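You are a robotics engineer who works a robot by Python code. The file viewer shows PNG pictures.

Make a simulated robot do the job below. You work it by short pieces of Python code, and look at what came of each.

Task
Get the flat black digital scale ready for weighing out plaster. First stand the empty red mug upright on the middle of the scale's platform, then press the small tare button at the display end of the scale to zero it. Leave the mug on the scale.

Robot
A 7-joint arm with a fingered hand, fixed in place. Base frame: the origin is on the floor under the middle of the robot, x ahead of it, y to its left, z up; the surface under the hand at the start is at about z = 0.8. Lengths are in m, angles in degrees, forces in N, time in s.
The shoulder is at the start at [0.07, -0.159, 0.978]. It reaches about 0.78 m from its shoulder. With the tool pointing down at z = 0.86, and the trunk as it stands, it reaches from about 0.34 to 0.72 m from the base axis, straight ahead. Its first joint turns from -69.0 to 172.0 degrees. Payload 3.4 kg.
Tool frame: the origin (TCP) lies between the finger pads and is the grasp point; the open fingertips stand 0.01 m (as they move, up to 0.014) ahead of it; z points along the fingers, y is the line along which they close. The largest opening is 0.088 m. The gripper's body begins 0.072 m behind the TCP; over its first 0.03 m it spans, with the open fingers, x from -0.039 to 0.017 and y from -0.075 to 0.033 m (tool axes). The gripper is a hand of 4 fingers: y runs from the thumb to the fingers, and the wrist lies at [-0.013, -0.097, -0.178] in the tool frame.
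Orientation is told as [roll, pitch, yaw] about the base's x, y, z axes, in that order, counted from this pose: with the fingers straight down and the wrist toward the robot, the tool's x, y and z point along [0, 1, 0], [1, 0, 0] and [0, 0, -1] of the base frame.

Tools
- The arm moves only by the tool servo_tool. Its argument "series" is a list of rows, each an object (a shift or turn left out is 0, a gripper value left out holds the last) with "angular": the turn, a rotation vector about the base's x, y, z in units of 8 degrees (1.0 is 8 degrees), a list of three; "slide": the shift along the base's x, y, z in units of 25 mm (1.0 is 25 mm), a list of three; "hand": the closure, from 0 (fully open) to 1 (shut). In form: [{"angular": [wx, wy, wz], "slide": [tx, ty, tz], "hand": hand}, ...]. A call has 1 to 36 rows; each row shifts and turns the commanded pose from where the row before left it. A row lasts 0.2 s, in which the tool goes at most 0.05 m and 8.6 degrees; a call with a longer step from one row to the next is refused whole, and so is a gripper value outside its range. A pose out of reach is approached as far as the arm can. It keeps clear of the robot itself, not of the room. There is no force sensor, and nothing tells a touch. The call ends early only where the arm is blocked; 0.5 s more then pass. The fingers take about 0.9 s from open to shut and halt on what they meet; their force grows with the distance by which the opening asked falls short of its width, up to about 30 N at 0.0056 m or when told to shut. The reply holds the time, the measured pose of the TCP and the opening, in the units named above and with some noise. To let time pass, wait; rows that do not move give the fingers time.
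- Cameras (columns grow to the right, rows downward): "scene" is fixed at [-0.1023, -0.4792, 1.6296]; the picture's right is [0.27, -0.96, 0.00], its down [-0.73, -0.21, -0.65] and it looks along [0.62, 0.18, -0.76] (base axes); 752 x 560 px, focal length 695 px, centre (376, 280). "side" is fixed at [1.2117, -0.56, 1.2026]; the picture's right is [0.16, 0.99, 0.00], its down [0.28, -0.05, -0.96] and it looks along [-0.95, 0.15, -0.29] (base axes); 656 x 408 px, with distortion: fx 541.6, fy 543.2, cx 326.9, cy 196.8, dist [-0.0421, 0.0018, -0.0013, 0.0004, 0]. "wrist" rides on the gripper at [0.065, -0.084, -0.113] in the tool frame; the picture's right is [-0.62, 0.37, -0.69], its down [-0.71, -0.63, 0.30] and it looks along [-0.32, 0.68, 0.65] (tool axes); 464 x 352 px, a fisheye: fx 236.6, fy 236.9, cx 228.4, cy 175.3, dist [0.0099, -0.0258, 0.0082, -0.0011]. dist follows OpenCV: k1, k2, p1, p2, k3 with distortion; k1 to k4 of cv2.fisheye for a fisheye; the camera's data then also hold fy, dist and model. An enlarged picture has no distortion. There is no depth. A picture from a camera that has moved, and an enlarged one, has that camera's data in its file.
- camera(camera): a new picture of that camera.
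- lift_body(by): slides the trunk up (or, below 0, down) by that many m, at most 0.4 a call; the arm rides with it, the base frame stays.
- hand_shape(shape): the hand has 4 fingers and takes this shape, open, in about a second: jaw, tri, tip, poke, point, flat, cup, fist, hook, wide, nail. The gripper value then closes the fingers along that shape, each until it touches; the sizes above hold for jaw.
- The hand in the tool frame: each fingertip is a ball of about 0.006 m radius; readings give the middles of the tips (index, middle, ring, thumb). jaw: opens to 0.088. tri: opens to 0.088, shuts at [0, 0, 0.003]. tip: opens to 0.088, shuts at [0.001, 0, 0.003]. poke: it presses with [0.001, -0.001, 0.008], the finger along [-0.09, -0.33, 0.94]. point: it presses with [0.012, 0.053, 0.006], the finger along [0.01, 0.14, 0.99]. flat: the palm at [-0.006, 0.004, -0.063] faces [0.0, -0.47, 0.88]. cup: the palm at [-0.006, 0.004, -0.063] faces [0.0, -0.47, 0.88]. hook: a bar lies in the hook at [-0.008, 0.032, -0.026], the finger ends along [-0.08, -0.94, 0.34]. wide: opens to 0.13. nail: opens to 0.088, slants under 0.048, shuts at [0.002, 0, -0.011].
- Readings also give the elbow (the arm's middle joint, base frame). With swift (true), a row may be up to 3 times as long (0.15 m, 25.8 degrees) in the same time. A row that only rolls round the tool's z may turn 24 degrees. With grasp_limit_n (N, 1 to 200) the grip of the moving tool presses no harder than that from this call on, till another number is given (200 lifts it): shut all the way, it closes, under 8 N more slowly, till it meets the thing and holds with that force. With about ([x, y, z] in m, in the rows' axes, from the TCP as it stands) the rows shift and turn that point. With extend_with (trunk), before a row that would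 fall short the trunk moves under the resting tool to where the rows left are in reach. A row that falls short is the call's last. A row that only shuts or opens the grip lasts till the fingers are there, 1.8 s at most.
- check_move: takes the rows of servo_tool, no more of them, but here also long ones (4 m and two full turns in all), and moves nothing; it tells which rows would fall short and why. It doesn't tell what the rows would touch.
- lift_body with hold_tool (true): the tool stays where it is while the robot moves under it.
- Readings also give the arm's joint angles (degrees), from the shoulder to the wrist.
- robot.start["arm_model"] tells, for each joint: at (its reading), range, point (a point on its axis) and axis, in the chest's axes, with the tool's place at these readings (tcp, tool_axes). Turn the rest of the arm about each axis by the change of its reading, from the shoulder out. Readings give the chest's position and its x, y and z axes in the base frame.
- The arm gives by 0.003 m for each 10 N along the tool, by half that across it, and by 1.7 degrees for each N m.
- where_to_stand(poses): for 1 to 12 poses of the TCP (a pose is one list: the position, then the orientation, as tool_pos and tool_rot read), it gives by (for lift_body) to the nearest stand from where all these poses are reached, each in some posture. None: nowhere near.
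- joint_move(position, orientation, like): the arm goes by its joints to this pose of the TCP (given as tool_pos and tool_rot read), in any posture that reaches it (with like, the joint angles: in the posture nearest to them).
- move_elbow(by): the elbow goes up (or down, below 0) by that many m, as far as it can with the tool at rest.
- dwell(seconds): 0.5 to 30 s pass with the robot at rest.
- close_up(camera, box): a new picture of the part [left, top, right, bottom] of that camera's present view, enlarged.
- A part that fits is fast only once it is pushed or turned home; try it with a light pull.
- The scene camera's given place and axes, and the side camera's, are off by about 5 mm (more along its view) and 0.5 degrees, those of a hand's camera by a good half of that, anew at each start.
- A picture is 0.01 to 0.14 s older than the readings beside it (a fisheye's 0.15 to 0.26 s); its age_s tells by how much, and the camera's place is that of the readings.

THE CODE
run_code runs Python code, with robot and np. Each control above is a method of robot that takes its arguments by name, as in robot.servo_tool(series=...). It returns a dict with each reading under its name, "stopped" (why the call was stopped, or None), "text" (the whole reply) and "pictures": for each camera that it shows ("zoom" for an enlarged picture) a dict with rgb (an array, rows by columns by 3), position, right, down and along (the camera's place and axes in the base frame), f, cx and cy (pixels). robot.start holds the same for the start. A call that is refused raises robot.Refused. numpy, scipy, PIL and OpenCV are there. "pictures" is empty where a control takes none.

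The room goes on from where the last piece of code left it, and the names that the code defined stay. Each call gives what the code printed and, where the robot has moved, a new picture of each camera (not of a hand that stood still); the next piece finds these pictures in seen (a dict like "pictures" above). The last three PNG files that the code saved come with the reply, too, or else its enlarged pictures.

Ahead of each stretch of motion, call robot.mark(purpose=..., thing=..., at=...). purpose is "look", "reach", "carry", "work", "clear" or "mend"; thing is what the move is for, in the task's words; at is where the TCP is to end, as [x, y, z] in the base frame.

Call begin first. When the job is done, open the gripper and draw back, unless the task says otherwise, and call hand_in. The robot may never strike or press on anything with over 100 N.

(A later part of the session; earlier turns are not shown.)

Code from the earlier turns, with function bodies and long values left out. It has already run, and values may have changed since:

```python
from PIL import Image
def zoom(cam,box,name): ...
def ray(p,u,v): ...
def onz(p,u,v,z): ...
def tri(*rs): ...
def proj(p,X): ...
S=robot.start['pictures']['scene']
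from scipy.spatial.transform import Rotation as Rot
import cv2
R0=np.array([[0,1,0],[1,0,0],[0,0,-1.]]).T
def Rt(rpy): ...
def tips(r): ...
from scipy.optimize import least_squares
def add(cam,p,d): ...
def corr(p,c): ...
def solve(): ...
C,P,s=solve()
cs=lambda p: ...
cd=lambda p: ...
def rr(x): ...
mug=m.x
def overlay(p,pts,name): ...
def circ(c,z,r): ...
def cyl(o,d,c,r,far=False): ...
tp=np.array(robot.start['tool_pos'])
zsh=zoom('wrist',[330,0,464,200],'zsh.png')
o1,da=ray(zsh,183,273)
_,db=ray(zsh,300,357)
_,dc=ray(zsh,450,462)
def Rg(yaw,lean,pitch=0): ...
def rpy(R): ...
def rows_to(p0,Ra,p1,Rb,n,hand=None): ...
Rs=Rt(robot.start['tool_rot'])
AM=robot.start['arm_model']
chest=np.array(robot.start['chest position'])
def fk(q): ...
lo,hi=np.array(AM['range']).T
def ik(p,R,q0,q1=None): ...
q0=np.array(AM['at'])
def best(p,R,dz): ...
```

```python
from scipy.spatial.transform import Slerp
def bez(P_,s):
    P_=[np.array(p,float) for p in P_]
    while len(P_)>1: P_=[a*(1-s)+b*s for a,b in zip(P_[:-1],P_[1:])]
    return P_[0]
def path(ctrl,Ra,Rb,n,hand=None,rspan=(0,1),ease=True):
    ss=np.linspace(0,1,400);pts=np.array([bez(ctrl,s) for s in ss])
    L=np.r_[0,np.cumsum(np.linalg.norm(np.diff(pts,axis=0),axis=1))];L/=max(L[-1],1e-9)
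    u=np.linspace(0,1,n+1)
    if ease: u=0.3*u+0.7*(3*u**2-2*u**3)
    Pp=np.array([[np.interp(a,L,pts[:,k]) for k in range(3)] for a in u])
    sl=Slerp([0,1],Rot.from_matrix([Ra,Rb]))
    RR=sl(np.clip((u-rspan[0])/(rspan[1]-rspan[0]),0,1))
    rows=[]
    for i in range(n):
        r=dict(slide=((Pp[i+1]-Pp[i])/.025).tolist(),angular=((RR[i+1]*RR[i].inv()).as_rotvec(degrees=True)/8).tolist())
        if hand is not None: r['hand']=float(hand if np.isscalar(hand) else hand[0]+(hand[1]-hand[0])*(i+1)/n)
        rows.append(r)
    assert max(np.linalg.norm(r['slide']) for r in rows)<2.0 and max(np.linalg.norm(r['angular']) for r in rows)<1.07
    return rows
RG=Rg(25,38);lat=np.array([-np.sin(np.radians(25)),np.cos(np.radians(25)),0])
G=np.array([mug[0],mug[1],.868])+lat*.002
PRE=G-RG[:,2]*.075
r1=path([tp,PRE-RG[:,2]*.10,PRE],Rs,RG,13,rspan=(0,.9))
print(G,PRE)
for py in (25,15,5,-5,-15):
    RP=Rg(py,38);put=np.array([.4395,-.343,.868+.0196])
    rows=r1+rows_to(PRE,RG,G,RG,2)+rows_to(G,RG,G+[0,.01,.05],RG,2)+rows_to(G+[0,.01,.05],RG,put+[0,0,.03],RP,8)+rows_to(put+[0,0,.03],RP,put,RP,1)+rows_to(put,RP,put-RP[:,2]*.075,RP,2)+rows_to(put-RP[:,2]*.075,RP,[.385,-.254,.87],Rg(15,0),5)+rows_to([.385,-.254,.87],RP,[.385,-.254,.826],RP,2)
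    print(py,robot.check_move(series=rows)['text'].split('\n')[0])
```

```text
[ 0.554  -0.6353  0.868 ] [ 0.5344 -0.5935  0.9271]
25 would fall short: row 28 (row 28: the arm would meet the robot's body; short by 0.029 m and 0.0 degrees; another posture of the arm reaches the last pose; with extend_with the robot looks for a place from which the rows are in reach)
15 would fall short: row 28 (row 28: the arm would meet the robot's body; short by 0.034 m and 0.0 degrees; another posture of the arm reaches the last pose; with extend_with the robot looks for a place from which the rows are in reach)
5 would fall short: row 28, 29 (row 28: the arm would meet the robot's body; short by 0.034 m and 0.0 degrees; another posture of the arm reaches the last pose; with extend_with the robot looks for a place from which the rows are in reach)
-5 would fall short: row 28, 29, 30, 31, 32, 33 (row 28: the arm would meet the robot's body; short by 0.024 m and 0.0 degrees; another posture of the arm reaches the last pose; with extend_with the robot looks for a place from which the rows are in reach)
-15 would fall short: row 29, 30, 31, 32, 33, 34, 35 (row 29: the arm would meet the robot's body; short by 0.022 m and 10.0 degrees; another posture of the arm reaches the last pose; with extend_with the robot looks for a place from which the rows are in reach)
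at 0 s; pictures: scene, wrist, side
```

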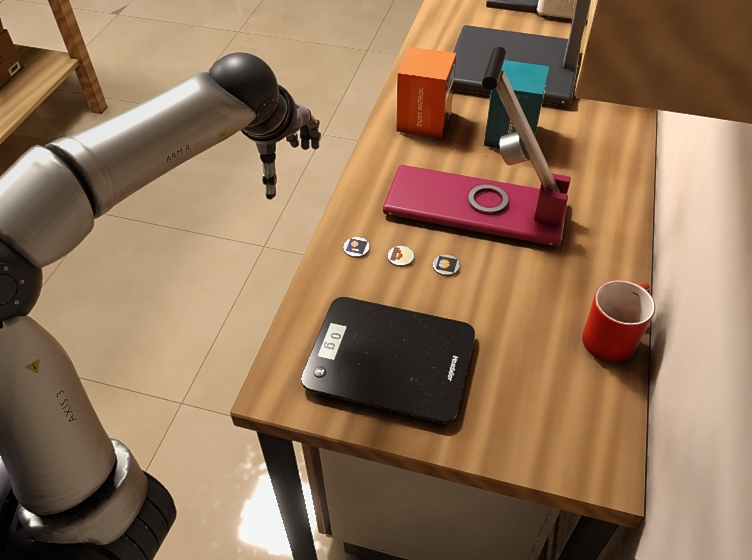

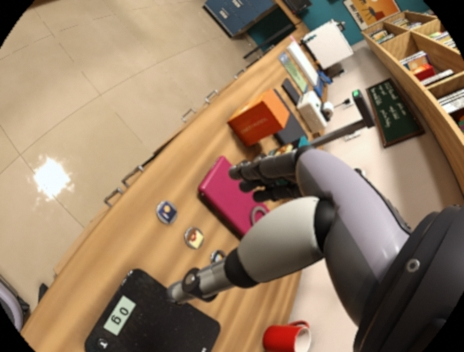

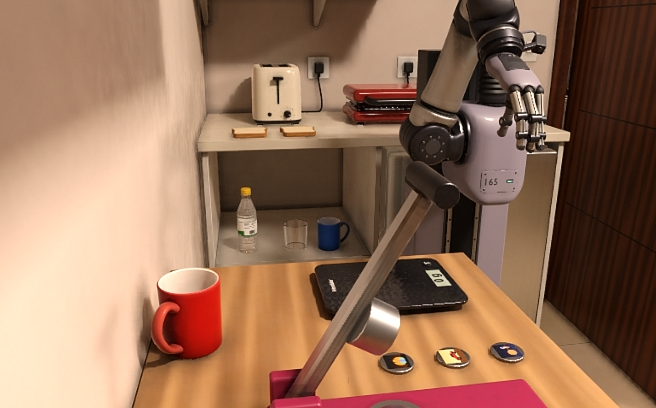

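```python
def test(dz,py,pressR,ret):
    o=np.array([0,0,-dz]);RP=Rg(py,38);put=np.array([.4395,-.343,.868+.0196])+o
    up=put+ret;B=np.array([.385,-.254,.87])+o
    rows=path([tp,PRE+o-RG[:,2]*.10,PRE+o],Rs,RG,14,rspan=(0,.9))+rows_to(PRE,RG,G,RG,2)+rows_to(G,RG,G+[0,.01,.05],RG,2)+rows_to(G+o+[0,.01,.05],RG,put+[0,0,.03],RP,8)+rows_to(put+[0,0,.03],RP,put,RP,1)+rows_to(put,RP,up,RP,2)+rows_to(up,RP,B,pressR,5)+rows_to(B,RP,B-[0,0,.044],RP,1)
    print(dz,py,robot.check_move(series=rows)['text'].split('\n')[0][:150])
for dz in (0,.04,.08):
    for py in (25,10,-5):
        test(dz,py,Rg(15,0,10),np.array([0,0,.06]))
```

```text
0 25 every row is in reach
0 10 would fall short: row 24 (row 24: joint 1 at its end (1 is at the shoulder); short by 0.035 m and 2.0 degrees; another posture of the arm reaches the 
0 -5 every row is in reach
0.04 25 every row is in reach
0.04 10 every row is in reach
0.04 -5 every row is in reach
0.08 25 every row is in reach
0.08 10 every row is in reach
0.08 -5 every row is in reach
at 0 s; pictures: scene, wrist, side
```

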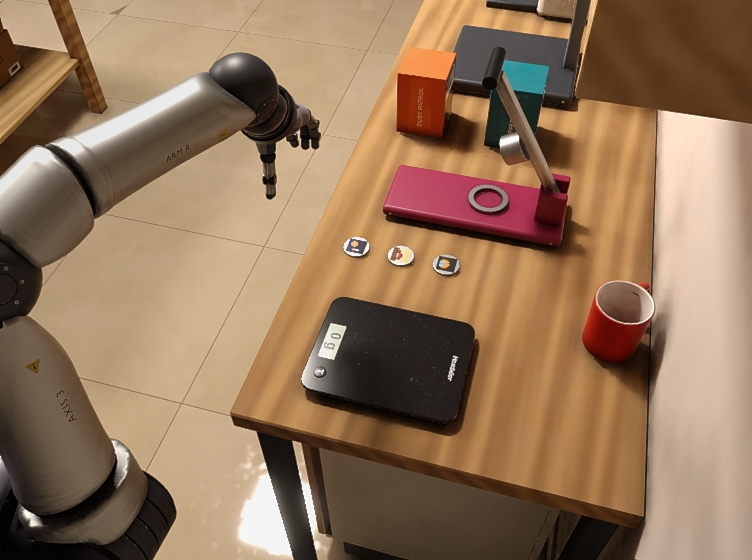

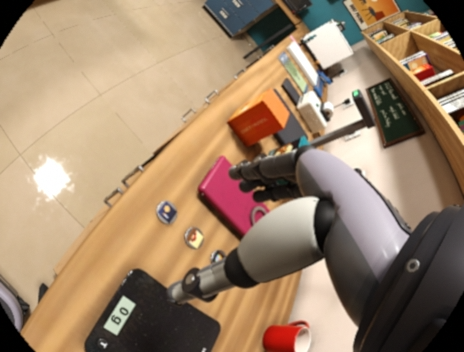

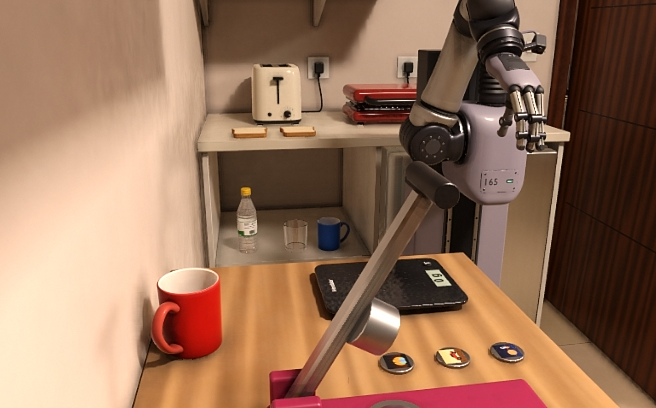

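```python
robot.mark(purpose='reach',thing='empty red mug',at=G.tolist())
r=robot.lift_body(by=0.06,hold_tool=True);print(r['text'])
r=robot.hand_shape(shape='wide');print(r['text'])
def pose(r): return np.array(r['tool_pos']),Rt(r['tool_rot'])
p,R=pose(r)
rows=path([p,PRE-RG[:,2]*.10,PRE],R,RG,13,hand=(0,.12),rspan=(0,.9))
c=robot.check_move(series=rows)['text'];print(c)
if c.startswith('every'):
    r=robot.servo_tool(series=rows);print(r['text'])
```

```text
t: 1.4
tool_pos: [0.519, -0.1801, 1.0625]
tool_rot: [0.1, 0.0, -0.1]
finger_gap: 0.0874
shape: jaw
fingertips: [[0.005, 0.0489, 0.0015], [-0.0088, 0.0497, 0.0033], [-0.0232, 0.0494, 0.0005], [0.0004, -0.0502, 0.0017]]
joint angles: [168.6, -15.1, -18.7, 100.9, 38.7, -40.4, -33.1]
elbow: [0.1498, -0.0958, 1.2943]
trunk travel left (down, up): [-0.66, 0.18]
chest position: [0.0003, -0.001, 1.0356]
chest axes: [[1.0, 0.0, -0.0003], [0.0, 1.0, 0.0007], [0.0003, -0.0007, 1.0]]
t: 2.3
tool_pos: [0.5191, -0.1802, 1.0632]
tool_rot: [0.1, 0.0, -0.1]
finger_gap: 0.1282
shape: wide
fingertips: [[0.0053, 0.0672, -0.0098], [-0.0082, 0.0695, -0.0088], [-0.023, 0.0695, -0.0125], [0.0006, -0.0704, -0.0122]]
joint angles: [168.7, -15.2, -18.8, 100.8, 38.6, -40.6, -33.0]
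elbow: [0.1498, -0.0958, 1.2943]
trunk travel left (down, up): [-0.66, 0.18]
chest position: [0.0004, -0.001, 1.0353]
chest axes: [[1.0, 0.0, -0.0004], [0.0, 1.0, 0.0008], [0.0004, -0.0008, 1.0]]
every row is in reach
fingertips at the last pose, as now bent (base frame): [[0.591, -0.555, 0.932], [0.597, -0.564, 0.94], [0.6, -0.573, 0.951], [0.467, -0.617, 0.937]]
t: 6.3
tool_pos: [0.5324, -0.5932, 0.9264]
tool_rot: [-38.0, -0.1, 25.2]
finger_gap: 0.1134
shape: wide
fingertips: [[0.0053, 0.0629, -0.0057], [-0.0087, 0.0635, -0.0047], [-0.0237, 0.0641, -0.0084], [0.0002, -0.063, -0.0063]]
joint angles: [151.6, 51.8, -17.5, 67.1, 5.4, -21.3, -101.1]
elbow: [0.171, -0.3845, 1.1723]
joints allow a turn about the tool's z of: [180.0, -40.0]
trunk travel left (down, up): [-0.66, 0.18]
chest position: [0.0004, -0.0023, 1.0372]
chest axes: [[1.0, 0.0, -0.0004], [0.0, 1.0, 0.002], [0.0004, -0.002, 1.0]]
at 6 s; pictures: scene, wrist, side
```

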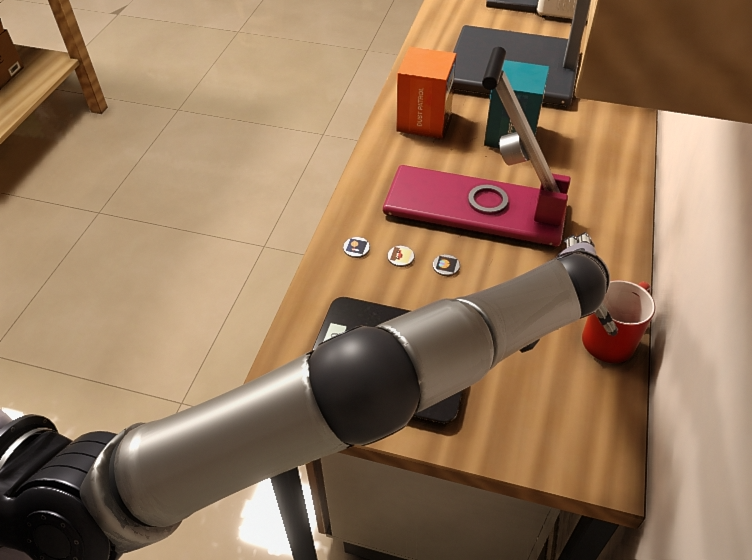

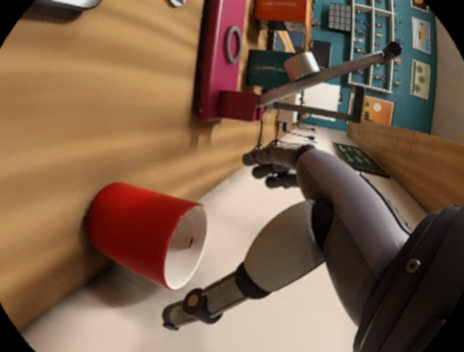

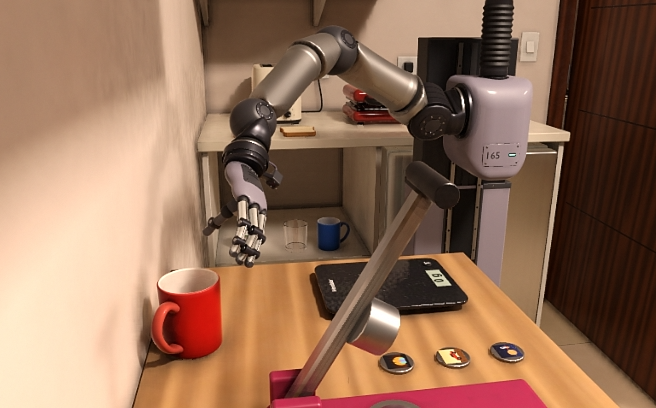

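```python
T1=tips(r)
a=zoom('scene',[545,225,685,375],'t.png');b=zoom('side',[140,170,300,370],'t.png');w=zoom('wrist',[70,130,290,340],'t.png')
def ov(p,pts,name,big=[]):
    im=p['rgb'].copy()
    for L in pts:
        for q in proj(p,np.array(L)): cv2.circle(im,(int(round(q[0])),int(round(q[1]))),1,(0,255,0),-1)
    for X in big:
        q=proj(p,X);rad=p['f']*.006/((X-p['position'])@p['along'])
        cv2.circle(im,(int(round(q[0])),int(round(q[1]))),int(round(rad)),(0,255,255),1)
    Image.fromarray(im).save(name)
cw=lambda p:corr(p,C['w0'])
M=[circ(mug,.896,.0395),circ(mug,.803,.038)]
ov(cs(a),M,'o1.png',T1);ov(cd(b),M,'o2.png',T1);ov(cw(w),M,'o3.png',T1)
```

```text
t.png (560, 752, 3) {'position': array([-0.1023, -0.4792,  1.6296]), 'right': array([ 0.2715, -0.9624,  0.    ]), 'down': array([-0.7333, -0.2069, -0.6477]), 'along': array([ 0.6234,  0.1759, -0.7619]), 'f': 2595.2, 'cx': -516.3, 'cy': 205.3, 'age_s': 0.024}
t.png (412, 656, 3) {'position': array([ 1.2117, -0.56  ,  1.2026]), 'right': array([0.1568, 0.9876, 0.    ]), 'down': array([ 0.2838, -0.0451, -0.9578]), 'along': array([-0.946 ,  0.1502, -0.2874]), 'f': 1106.6, 'cx': 548.5, 'cy': 54.6, 'age_s': 0.024}
t.png (464, 464, 3) {'position': array([ 0.4043, -0.5195,  0.9759]), 'right': array([0.3559, 0.0994, 0.9293]), 'down': array([-0.2495, -0.9482,  0.1969]), 'along': array([ 0.9006, -0.3019, -0.3125]), 'f': 346.3, 'cx': 352.2, 'cy': 88.6, 'age_s': 0.224}
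at 6 s; pictures: o1.png, o2.png, o3.png
```

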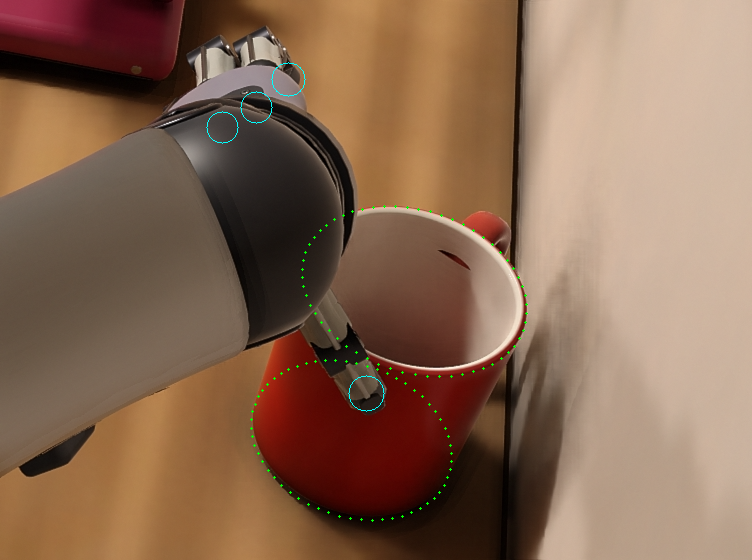

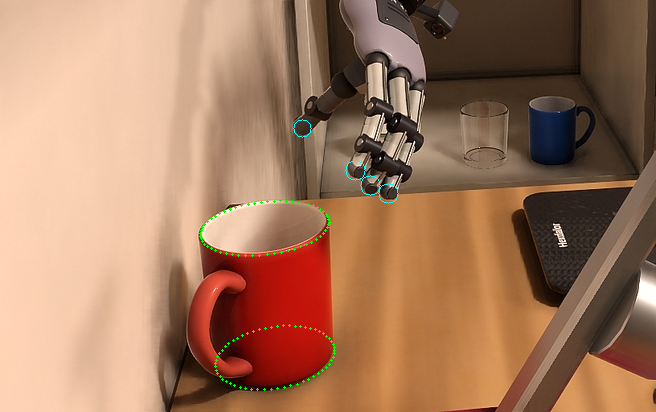

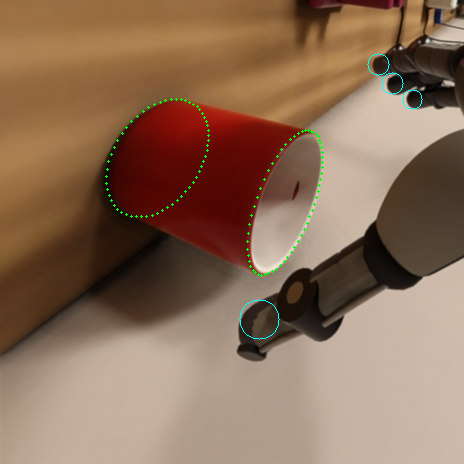

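```python
p,R=pose(r)
rows=path([p,G],R,RG,6,hand=.16)
c=robot.check_move(series=rows)['text'];print(c)
if c.startswith('every'):
    r=robot.servo_tool(series=rows);print(r['text'])
    T1=tips(r)
    a=zoom('scene',[545,225,685,375],'t.png');b=zoom('side',[130,220,280,370],'t.png');w=zoom('wrist',[110,120,330,340],'t.png')
    ov(cs(a),M,'o1.png',T1);ov(cd(b),M,'o2.png',T1);ov(cw(w),M,'o3.png',T1)
```

```text
every row is in reach
fingertips at the last pose, as now bent (base frame): [[0.609, -0.602, 0.87], [0.614, -0.612, 0.878], [0.618, -0.62, 0.889], [0.496, -0.658, 0.874]]
t: 8.1
tool_pos: [0.5554, -0.6364, 0.8674]
tool_rot: [-38.0, 0.0, 24.9]
finger_gap: 0.1093
shape: wide
fingertips: [[0.0047, 0.0604, -0.0038], [-0.0089, 0.0608, -0.0029], [-0.0232, 0.0613, -0.007], [0.0003, -0.0603, -0.0041]]
joint angles: [122.0, 57.3, 4.3, 42.6, 9.5, -28.5, -107.2]
elbow: [0.2137, -0.393, 1.0935]
joints allow a turn about the tool's z of: [140.0, -10.0]
trunk travel left (down, up): [-0.66, 0.18]
chest position: [0.0006, -0.0024, 1.0372]
chest axes: [[1.0, 0.0, -0.0005], [0.0, 1.0, 0.0021], [0.0005, -0.0021, 1.0]]
t.png (560, 752, 3) {'position': array([-0.1023, -0.4792,  1.6296]), 'right': array([ 0.2715, -0.9624,  0.    ]), 'down': array([-0.7333, -0.2069, -0.6477]), 'along': array([ 0.6234,  0.1759, -0.7619]), 'f': 2595.2, 'cx': -516.3, 'cy': 205.3, 'age_s': 0.042}
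t.png (412, 656, 3) {'position': array([ 1.2117, -0.56  ,  1.2026]), 'right': array([0.1568, 0.9876, 0.    ]), 'down': array([ 0.2838, -0.0451, -0.9578]), 'along': array([-0.946 ,  0.1502, -0.2874]), 'f': 1470.2, 'cx': 661.9, 'cy': -63.0, 'age_s': 0.041}
t.png (464, 464, 3) {'position': array([ 0.4283, -0.5596,  0.9185]), 'right': array([0.3628, 0.0992, 0.9265]), 'down': array([-0.2575, -0.945 ,  0.2019]), 'along': array([ 0.8956, -0.3118, -0.3173]), 'f': 374.0, 'cx': 253.4, 'cy': 104.3, 'age_s': 0.208}
at 8 s; pictures: scene, wrist, side, o1.png, o2.png, o3.png
```

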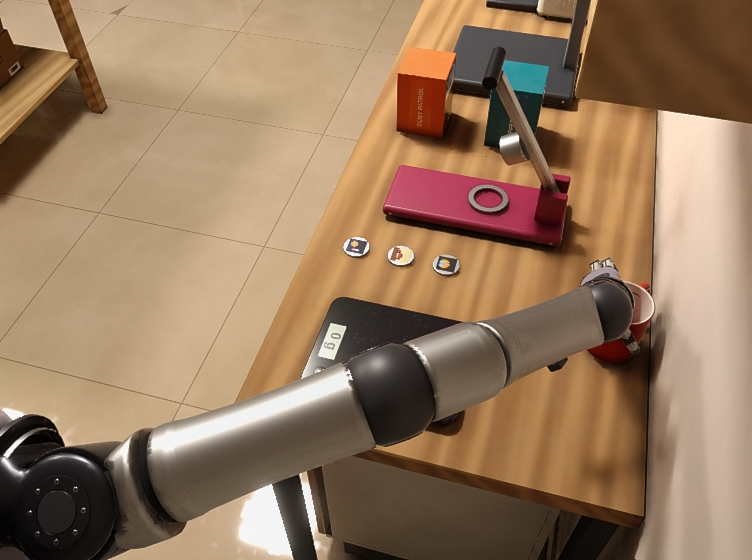

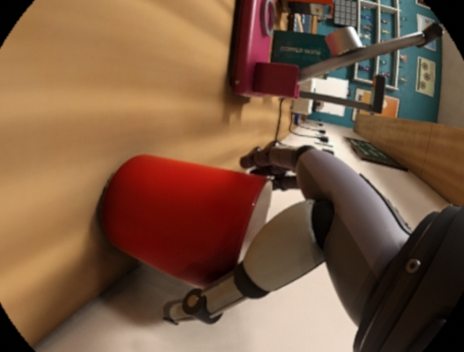

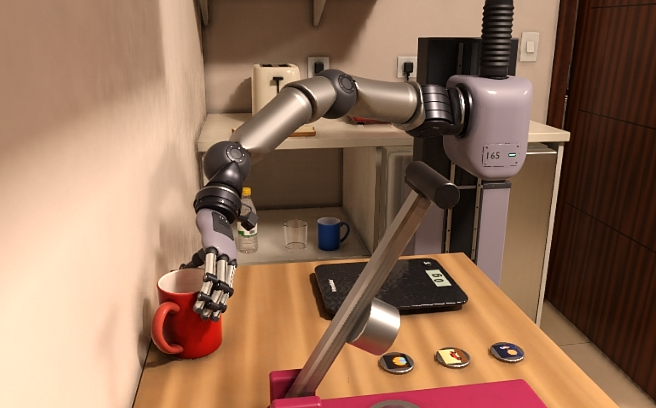

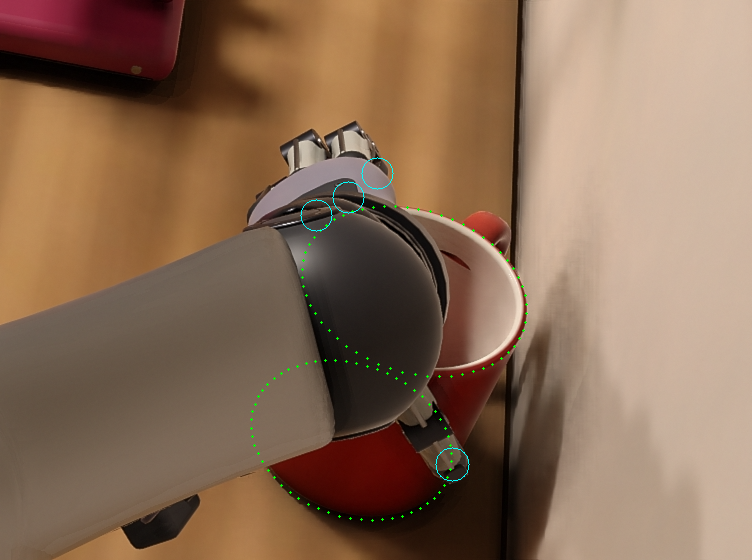

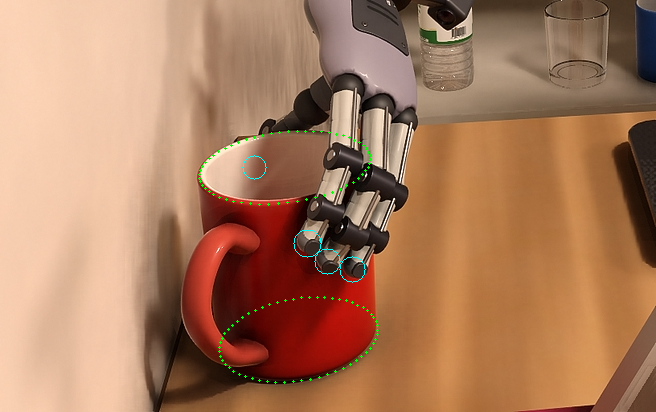

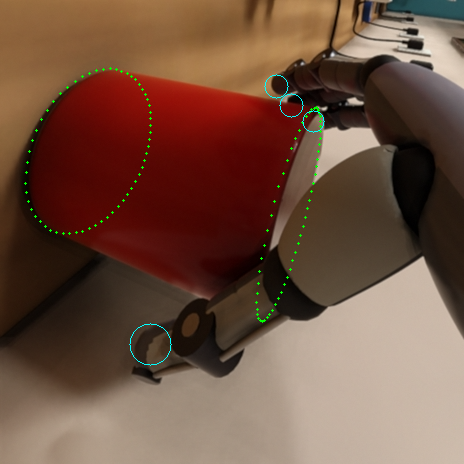

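```python
r=robot.servo_tool(series=[{'hand':.25},{'hand':.33},{'hand':.42},{'hand':1.0}],grasp_limit_n=20);print(r['text'])
T1=tips(r)
a=zoom('scene',[545,225,685,375],'t.png');b=zoom('side',[130,220,280,370],'t.png');w=zoom('wrist',[110,120,330,340],'t.png')
ov(cs(a),M,'o1.png',T1);ov(cd(b),M,'o2.png',T1);ov(cw(w),M,'o3.png',T1)
```

```text
t: 10.5
tool_pos: [0.5555, -0.6363, 0.8676]
tool_rot: [-38.2, 0.0, 24.8]
finger_gap: 0.0845
shape: wide
fingertips: [[0.0056, 0.0462, 0.003], [-0.0095, 0.041, 0.0032], [-0.0227, 0.0386, 0.0], [-0.0004, -0.0508, 0.0001]]
joint angles: [122.0, 57.3, 4.3, 42.6, 9.5, -28.5, -107.2]
elbow: [0.2137, -0.393, 1.0935]
joints allow a turn about the tool's z of: [140.0, -10.0]
trunk travel left (down, up): [-0.66, 0.18]
chest position: [0.0005, -0.0023, 1.0372]
chest axes: [[1.0, 0.0, -0.0005], [0.0, 1.0, 0.002], [0.0005, -0.002, 1.0]]
t.png (560, 752, 3) {'position': array([-0.1023, -0.4792,  1.6296]), 'right': array([ 0.2715, -0.9624,  0.    ]), 'down': array([-0.7333, -0.2069, -0.6477]), 'along': array([ 0.6234,  0.1759, -0.7619]), 'f': 2595.2, 'cx': -516.3, 'cy': 205.3, 'age_s': 0.026}
t.png (412, 656, 3) {'position': array([ 1.2117, -0.56  ,  1.2026]), 'right': array([0.1568, 0.9876, 0.    ]), 'down': array([ 0.2838, -0.0451, -0.9578]), 'along': array([-0.946 ,  0.1502, -0.2874]), 'f': 1470.2, 'cx': 661.9, 'cy': -63.0, 'age_s': 0.026}
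t.png (464, 464, 3) {'position': array([ 0.4283, -0.5596,  0.9186]), 'right': array([0.3625, 0.0999, 0.9266]), 'down': array([-0.2573, -0.9449,  0.2025]), 'along': array([ 0.8958, -0.3119, -0.3168]), 'f': 374.0, 'cx': 253.4, 'cy': 104.3, 'age_s': 0.226}
at 11 s; pictures: scene, wrist, side, o1.png, o2.png, o3.png
```

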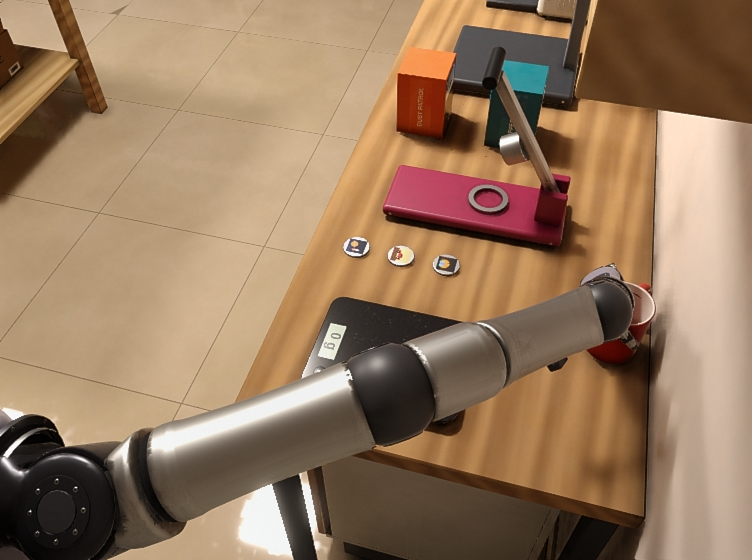

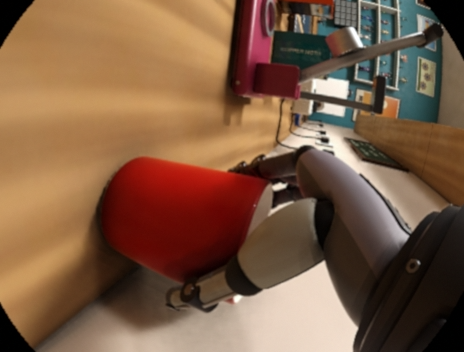

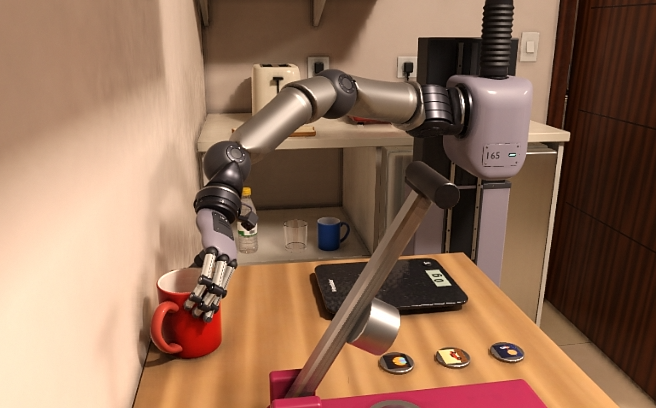

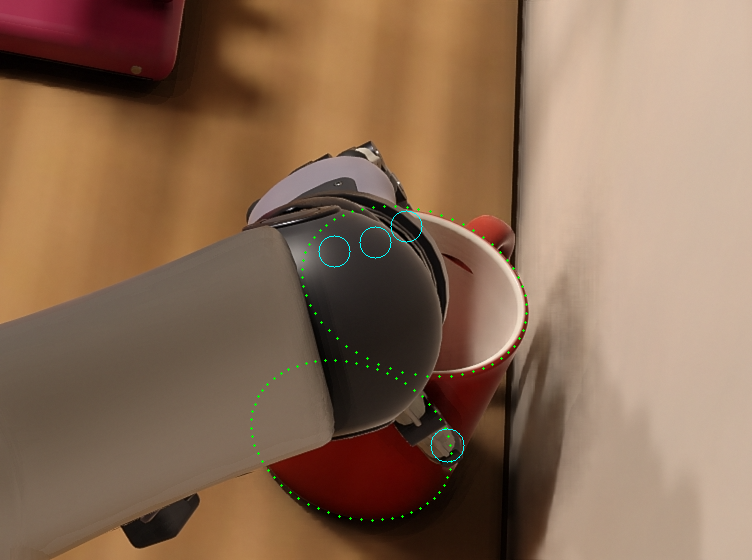

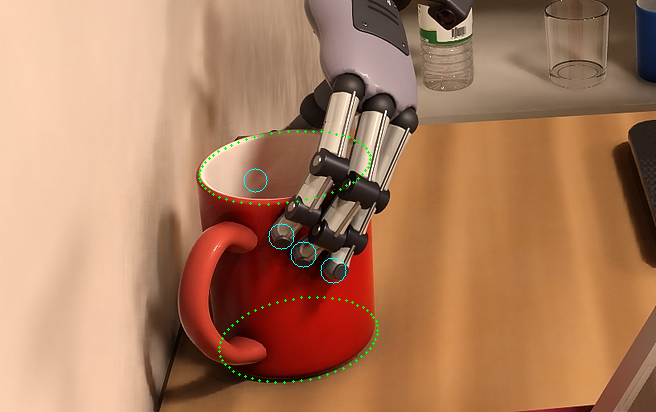

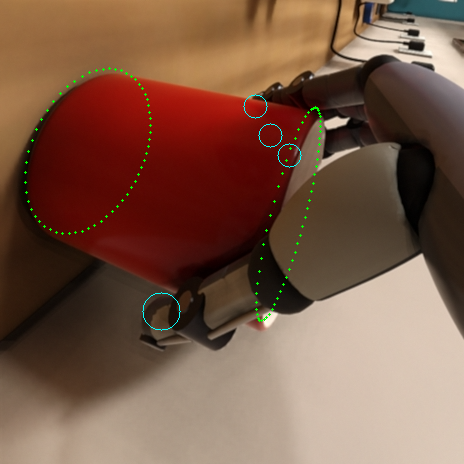

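```python
pg,Rgm=pose(r)
off=np.array([mug[0]-.0012,mug[1]-.001,0.8])-pg   # mug foot from the TCP
PUT=np.array([.4395,-.342,.8196])-off
print(PUT)
UP=pg+[-.006,.018,.045]
rows=path([pg,pg+[0,0,.025],UP],RG,RG,5)
carry=path([UP,UP+[-.03,.08,.02],PUT+[0,0,.05],PUT+[0,0,.012]],RG,RG,12)
c=robot.check_move(series=rows+carry+rows_to(PUT+[0,0,.012],RG,PUT,RG,1)+rows_to(PUT,RG,PUT+[0,0,.06],RG,2))['text'];print(c)
if c.startswith('every'):
    robot.mark(purpose='carry',thing='empty red mug',at=PUT.tolist())
    r=robot.servo_tool(series=rows);print(r['text'])
    p,R=pose(r);T1=tips(r);c0=p+off
    M1=[circ(c0,c0[2]+.096,.0395),circ(c0,c0[2]+.003,.038)]
    a=zoom('scene',[545,215,685,365],'t.png');b=zoom('side',[130,190,280,370],'t.png');w=zoom('wrist',[110,120,330,340],'t.png')
    ov(cs(a),M1,'o1.png',T1);ov(cd(b),M1,'o2.png',T1);ov(cw(w),M1,'o3.png',T1)
```

```text
[ 0.4414 -0.3402  0.8872]
every row is in reach
fingertips at the last pose, as now bent (base frame): [[0.482, -0.319, 0.942], [0.482, -0.33, 0.952], [0.484, -0.339, 0.963], [0.395, -0.361, 0.948]]
t: 12.0
tool_pos: [0.5497, -0.6189, 0.9131]
tool_rot: [-38.0, 0.1, 24.8]
finger_gap: 0.0744
shape: wide
fingertips: [[0.0059, 0.041, 0.0043], [-0.0103, 0.0411, 0.0045], [-0.0227, 0.0386, 0.0], [0.0022, -0.0444, 0.0026]]
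joint angles: [137.9, 53.3, -9.3, 52.9, 9.1, -27.0, -103.4]
elbow: [0.2015, -0.3843, 1.1389]
joints allow a turn about the tool's z of: [160.0, -20.0]
trunk travel left (down, up): [-0.66, 0.18]
chest position: [0.0016, -0.0019, 1.0354]
chest axes: [[1.0, 0.0, -0.0008], [0.0, 1.0, 0.0024], [0.0008, -0.0024, 1.0]]
t.png (560, 752, 3) {'position': array([-0.1023, -0.4792,  1.6296]), 'right': array([ 0.2715, -0.9624,  0.    ]), 'down': array([-0.7333, -0.2069, -0.6477]), 'along': array([ 0.6234,  0.1759, -0.7619]), 'f': 2595.2, 'cx': -516.3, 'cy': 242.7, 'age_s': 0.044}
t.png (412, 656, 3) {'position': array([ 1.2117, -0.56  ,  1.2026]), 'right': array([0.1568, 0.9876, 0.    ]), 'down': array([ 0.2838, -0.0451, -0.9578]), 'along': array([-0.946 ,  0.1502, -0.2874]), 'f': 1227.9, 'cx': 606.9, 'cy': 15.2, 'age_s': 0.043}
t.png (464, 464, 3) {'position': array([ 0.4232, -0.5439,  0.9619]), 'right': array([0.3628, 0.1012, 0.9264]), 'down': array([-0.2552, -0.9453,  0.2033]), 'along': array([ 0.8962, -0.3102, -0.3172]), 'f': 374.0, 'cx': 253.4, 'cy': 104.3, 'age_s': 0.21}
at 12 s; pictures: scene, wrist, side, o1.png, o2.png, o3.png
```

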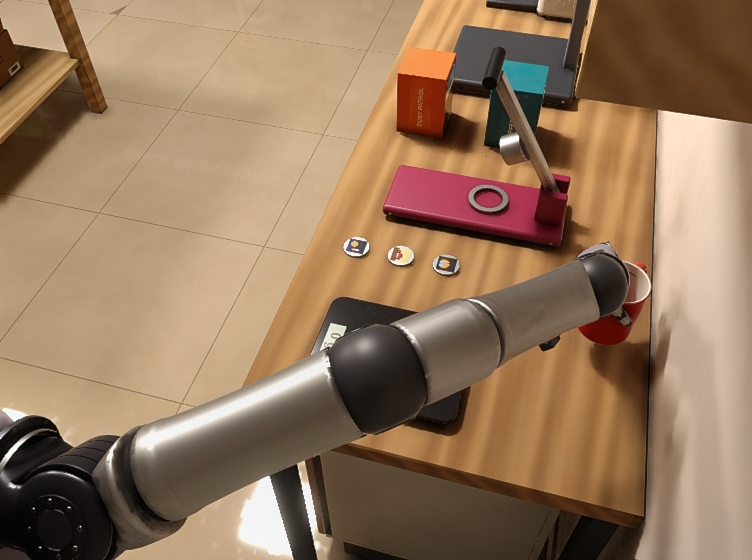

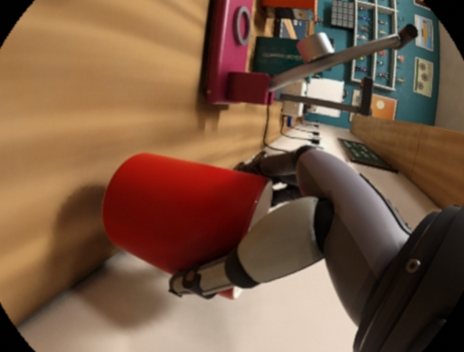

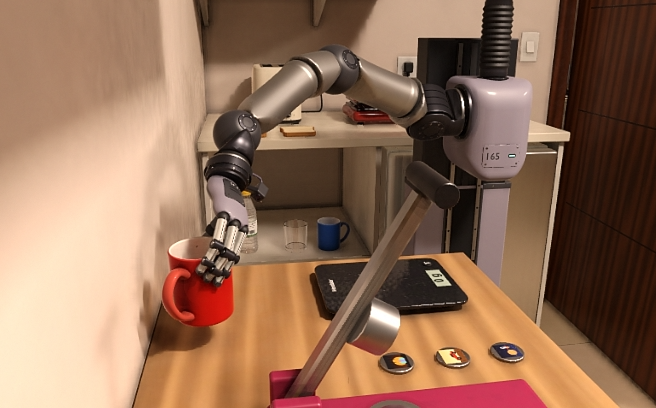

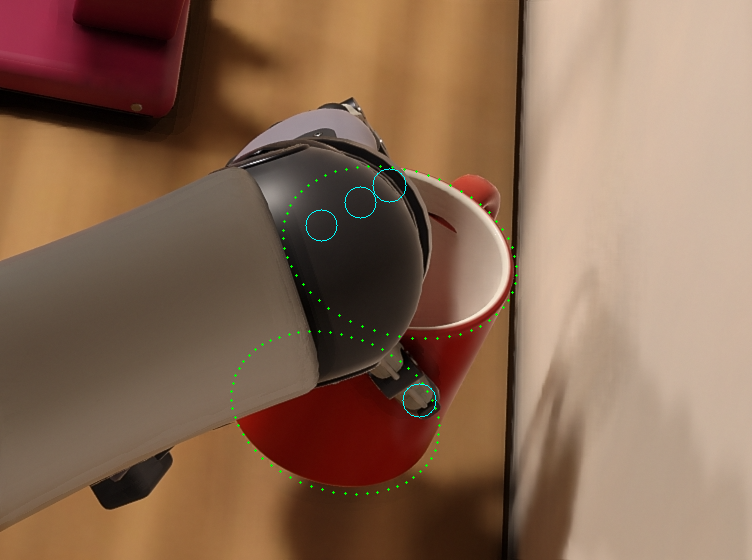

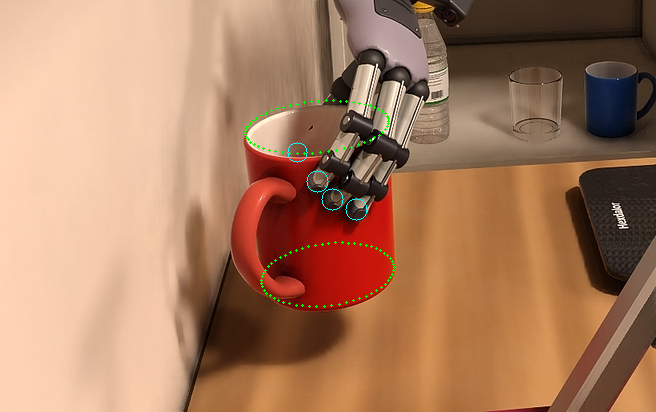

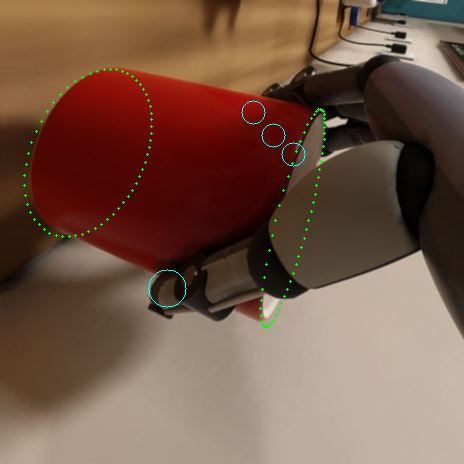

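```python
off=off+[.0035,.0008,-.001]
PUT=np.array([.4395,-.342,.8196])-off
p,R=pose(r)
H=PUT+[0,0,.014]
carry=path([p,p+[-.03,.08,.02],PUT+[0,-.01,.055],H],RG,RG,13)
c=robot.check_move(series=carry+rows_to(H,RG,PUT,RG,1)+rows_to(PUT,RG,PUT+[0,0,.06],RG,2))['text'];print(c)
if c.startswith('every'):
    r=robot.servo_tool(series=carry);print(r['text'])
    p,R=pose(r);T1=tips(r);c0=p+off
    M1=[circ(c0,c0[2]+.096,.0395),circ(c0,c0[2]+.003,.038)]
    a=zoom('scene',[300,240,500,440],'t.png');b=zoom('side',[305,170,475,330],'t.png');w=zoom('wrist',[70,100,330,352],'t.png')
    ov(cs(a),M1,'o1.png',T1);ov(cd(b),M1,'o2.png',T1);ov(cw(w),M1,'o3.png',T1)
```

```text
every row is in reach
fingertips at the last pose, as now bent (base frame): [[0.473, -0.32, 0.942], [0.479, -0.332, 0.952], [0.48, -0.34, 0.963], [0.398, -0.359, 0.946]]
t: 16.6
tool_pos: [0.4368, -0.3397, 0.9033]
tool_rot: [-38.0, 0.1, 24.7]
finger_gap: 0.0744
shape: wide
fingertips: [[0.0051, 0.041, 0.0042], [-0.0103, 0.0411, 0.0045], [-0.0227, 0.0393, 0.0005], [0.0005, -0.0451, 0.0029]]
joint angles: [142.7, 102.7, 45.3, 135.5, -132.2, -70.2, 1.7]
elbow: [0.0613, -0.436, 0.9915]
joints allow a turn about the tool's z of: [130.0, -210.0]
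trunk travel left (down, up): [-0.66, 0.18]
chest position: [0.0012, -0.0024, 1.0369]
chest axes: [[1.0, 0.0, -0.0003], [0.0, 1.0, 0.002], [0.0003, -0.002, 1.0]]
t.png (560, 752, 3) {'position': array([-0.1023, -0.4792,  1.6296]), 'right': array([ 0.2715, -0.9624,  0.    ]), 'down': array([-0.7333, -0.2069, -0.6477]), 'along': array([ 0.6234,  0.1759, -0.7619]), 'f': 1946.4, 'cx': 308.8, 'cy': 112.0, 'age_s': 0.043}
t.png (412, 656, 3) {'position': array([ 1.2117, -0.56  ,  1.2026]), 'right': array([0.1568, 0.9876, 0.    ]), 'down': array([ 0.2838, -0.0451, -0.9578]), 'along': array([-0.946 ,  0.1502, -0.2874]), 'f': 1388.8, 'cx': 165.0, 'cy': 68.5, 'age_s': 0.042}
t.png (464, 464, 3) {'position': array([ 0.3081, -0.2641,  0.9534]), 'right': array([0.3607, 0.0995, 0.9274]), 'down': array([-0.2564, -0.9454,  0.2011]), 'along': array([ 0.8968, -0.3103, -0.3155]), 'f': 281.0, 'cx': 299.7, 'cy': 119.9, 'age_s': 0.209}
at 17 s; pictures: scene, wrist, side, o1.png, o2.png, o3.png
```

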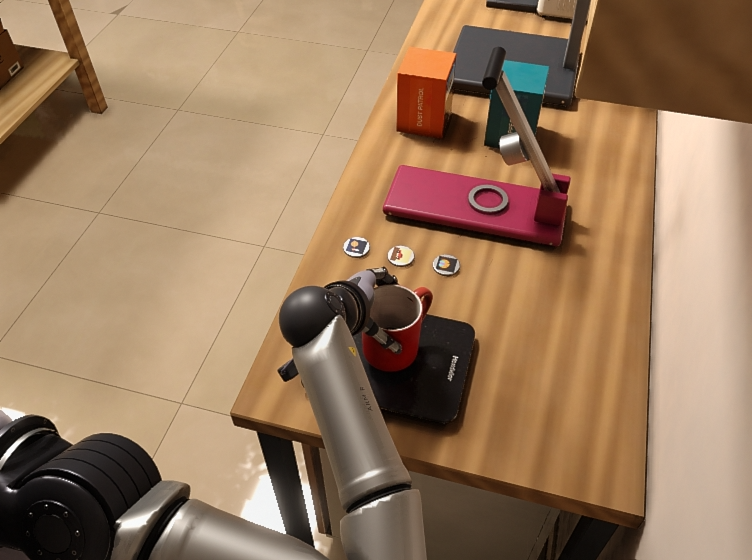

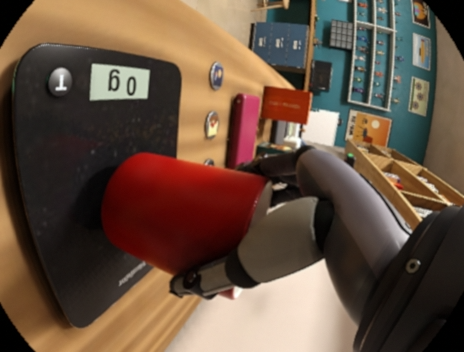

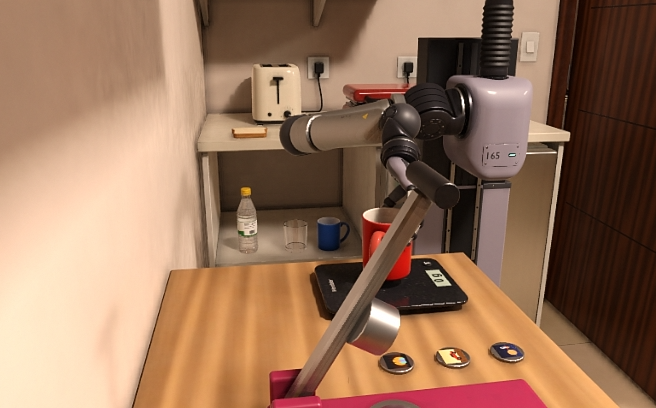

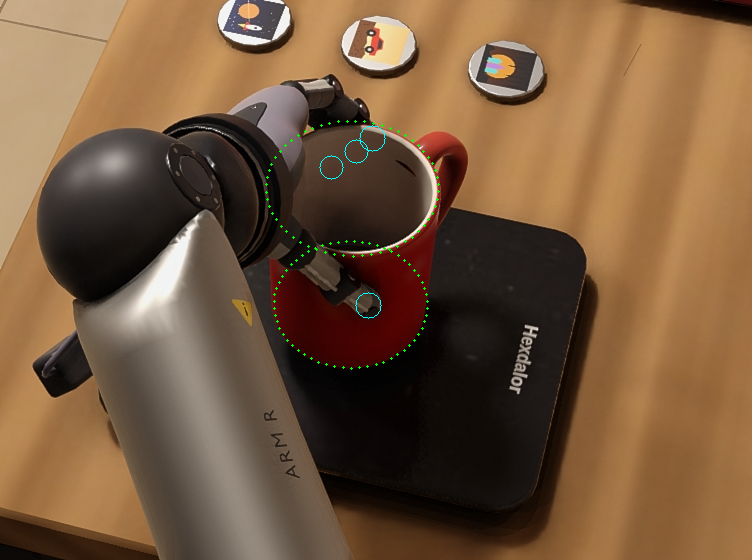

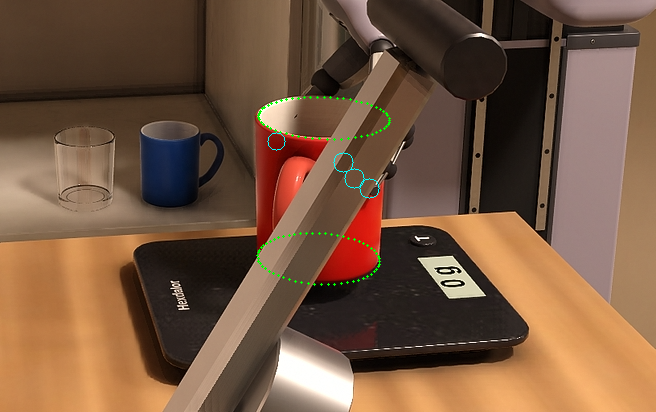

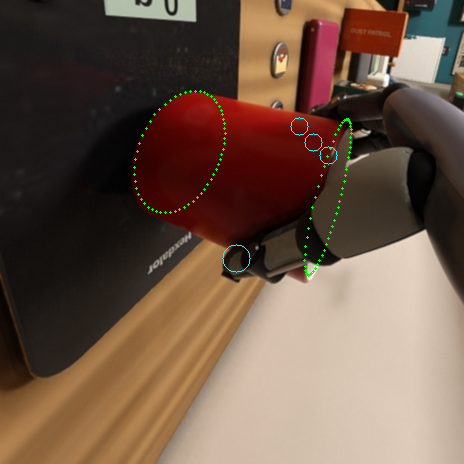

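```python
p,R=pose(r)
tgt=PUT+[0,0,-.0003];print(p,tgt)
d=(tgt-p)/.025
r=robot.servo_tool(series=[{'slide':(d*k).tolist()} for k in (.35,.3,.2,.15)]);print(r['text'])
p,R=pose(r);T1=tips(r);c0=p+off
M1=[circ(c0,c0[2]+.096,.0395),circ(c0,c0[2]+.003,.038)]
b=zoom('side',[335,190,475,320],'t.png');w=zoom('wrist',[0,20,260,300],'t.png')
ov(cd(b),M1,'o2.png',T1);ov(cw(w),M1,'o3.png',T1)
```

```text
[ 0.4368 -0.3397  0.9033] [ 0.4379 -0.341   0.8879]
t: 17.7
tool_pos: [0.4376, -0.3413, 0.8884]
tool_rot: [-38.0, 0.2, 25.0]
finger_gap: 0.0744
shape: wide
fingertips: [[0.0051, 0.041, 0.0042], [-0.0103, 0.0411, 0.0045], [-0.0227, 0.0393, 0.0005], [0.0005, -0.0451, 0.0029]]
joint angles: [141.3, 103.0, 43.2, 135.0, -135.1, -67.7, 2.8]
elbow: [0.0612, -0.4374, 0.9896]
joints allow a turn about the tool's z of: [30.0, -210.0]
trunk travel left (down, up): [-0.66, 0.18]
chest position: [0.0012, -0.0024, 1.037]
chest axes: [[1.0, 0.0, -0.0003], [0.0, 1.0, 0.0019], [0.0003, -0.0019, 1.0]]
t.png (412, 656, 3) {'position': array([ 1.2117, -0.56  ,  1.2026]), 'right': array([0.1568, 0.9876, 0.    ]), 'down': array([ 0.2838, -0.0451, -0.9578]), 'along': array([-0.946 ,  0.1502, -0.2874]), 'f': 1709.1, 'cx': 80.1, 'cy': 21.2, 'age_s': 0.03}
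t.png (464, 464, 3) {'position': array([ 0.3117, -0.2659,  0.9384]), 'right': array([0.3597, 0.0996, 0.9277]), 'down': array([-0.2559, -0.9457,  0.2007]), 'along': array([ 0.8973, -0.3096, -0.3147]), 'f': 148.6, 'cx': 318.4, 'cy': 318.4, 'age_s': 0.23}
at 18 s; pictures: scene, wrist, side, t.png, o2.png, o3.png
```

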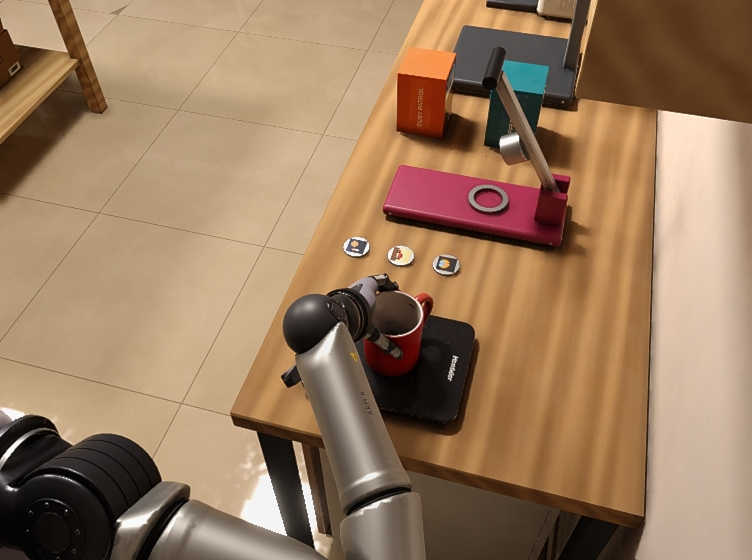

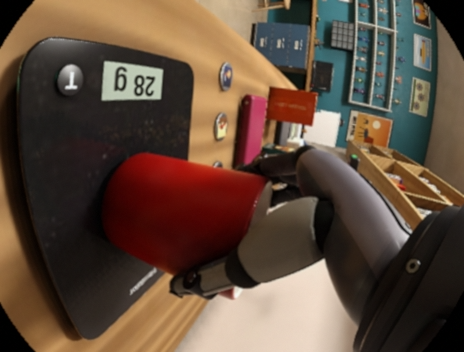

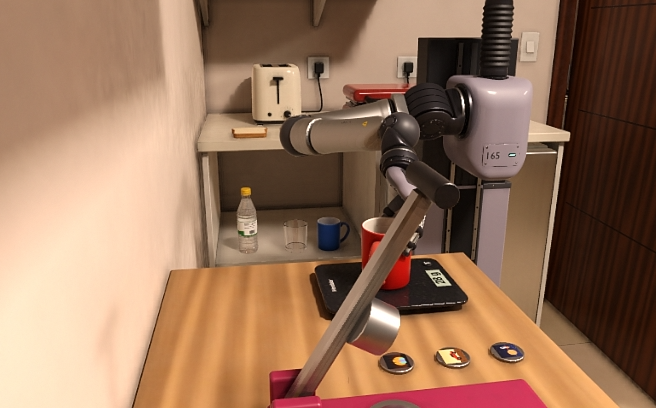

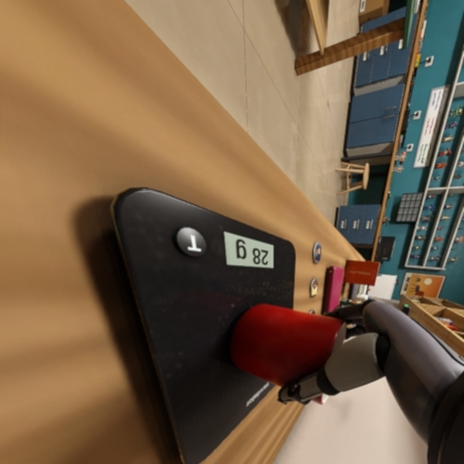

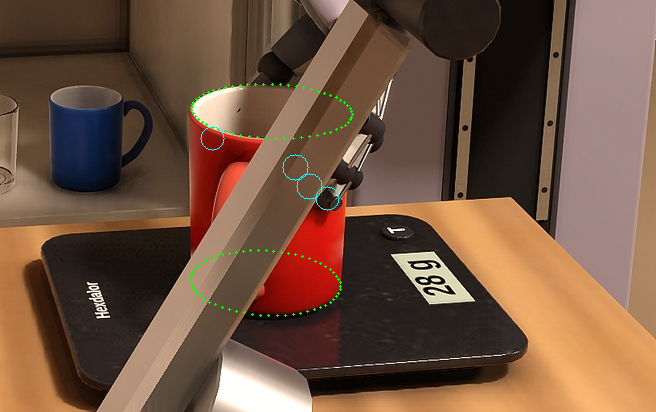

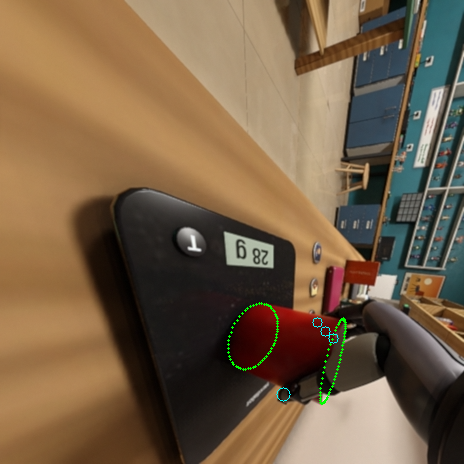

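```python
BTN=P['btn'].copy()
wb=zoom('wrist',[40,50,110,110],'wb.png')
pk=np.array([.001,-.001,.008])
for yaw,lean,pit in [(25,15,0),(25,0,0),(15,10,0),(25,15,10),(10,10,10),(35,10,0),(0,10,0)]:
    RB=Rg(yaw,lean,pit);B=BTN-RB@pk
    HB=B+[0,0,.085]
    rows=path([p,p-RG[:,2]*.075,HB],RG,RB,8,rspan=(.3,1))+rows_to(HB,RB,B-[0,0,.004],RB,4)+rows_to(B-[0,0,.004],RB,B+[0,0,.06],RB,2)+rows_to(B+[0,0,.06],RB,B+[.03,.04,.18],RB,4)
    print(yaw,lean,pit,RB@[-.09,-.33,.94],robot.check_move(series=rows)['text'].split('\n')[0][:170])
```

```text
wb.png (464, 464, 3) {'position': array([ 0.3117, -0.2659,  0.9384]), 'right': array([0.3597, 0.0996, 0.9277]), 'down': array([-0.2559, -0.9457,  0.2007]), 'along': array([ 0.8973, -0.3096, -0.3147]), 'f': 731.3, 'cx': 875.2, 'cy': 636.0, 'age_s': 0.23}
25 15 0 [-0.1595 -0.4387 -0.8847] every row is in reach
Traceback (most recent call last):
  File "code20", line 7, in <module>
    rows=path([p,p-RG[:,2]*.075,HB],RG,RB,8,rspan=(.3,1))+rows_to(HB,RB,B-[0,0,.004],RB,4)+rows_to(B-[0,0,.004],RB,B+[0,0,.06],RB,2)+rows_to(B+[0,0,.06],RB,B+[.03,.04,.18],RB,4)
         ~~~~^^^^^^^^^^^^^^^^^^^^^^^^^^^^^^^^^^^^^^^^^^^^
  File "code11", line 19, in path
    assert max(np.linalg.norm(r['slide']) for r in rows)<2.0 and max(np.linalg.norm(r['angular']) for r in rows)<1.07
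           ^^^^^^^^^^^^^^^^^^^^^^^^^^^^^^^^^^^^^^^^^^^^^^^^^^^^^^^^^^^^^^^^^^^^^^^^^^^^^^^^^^^^^^^^^^^^^^^^^^^^^^^^^^
AssertionError
at 18 s; pictures: scene, wrist, side, wb.png
```

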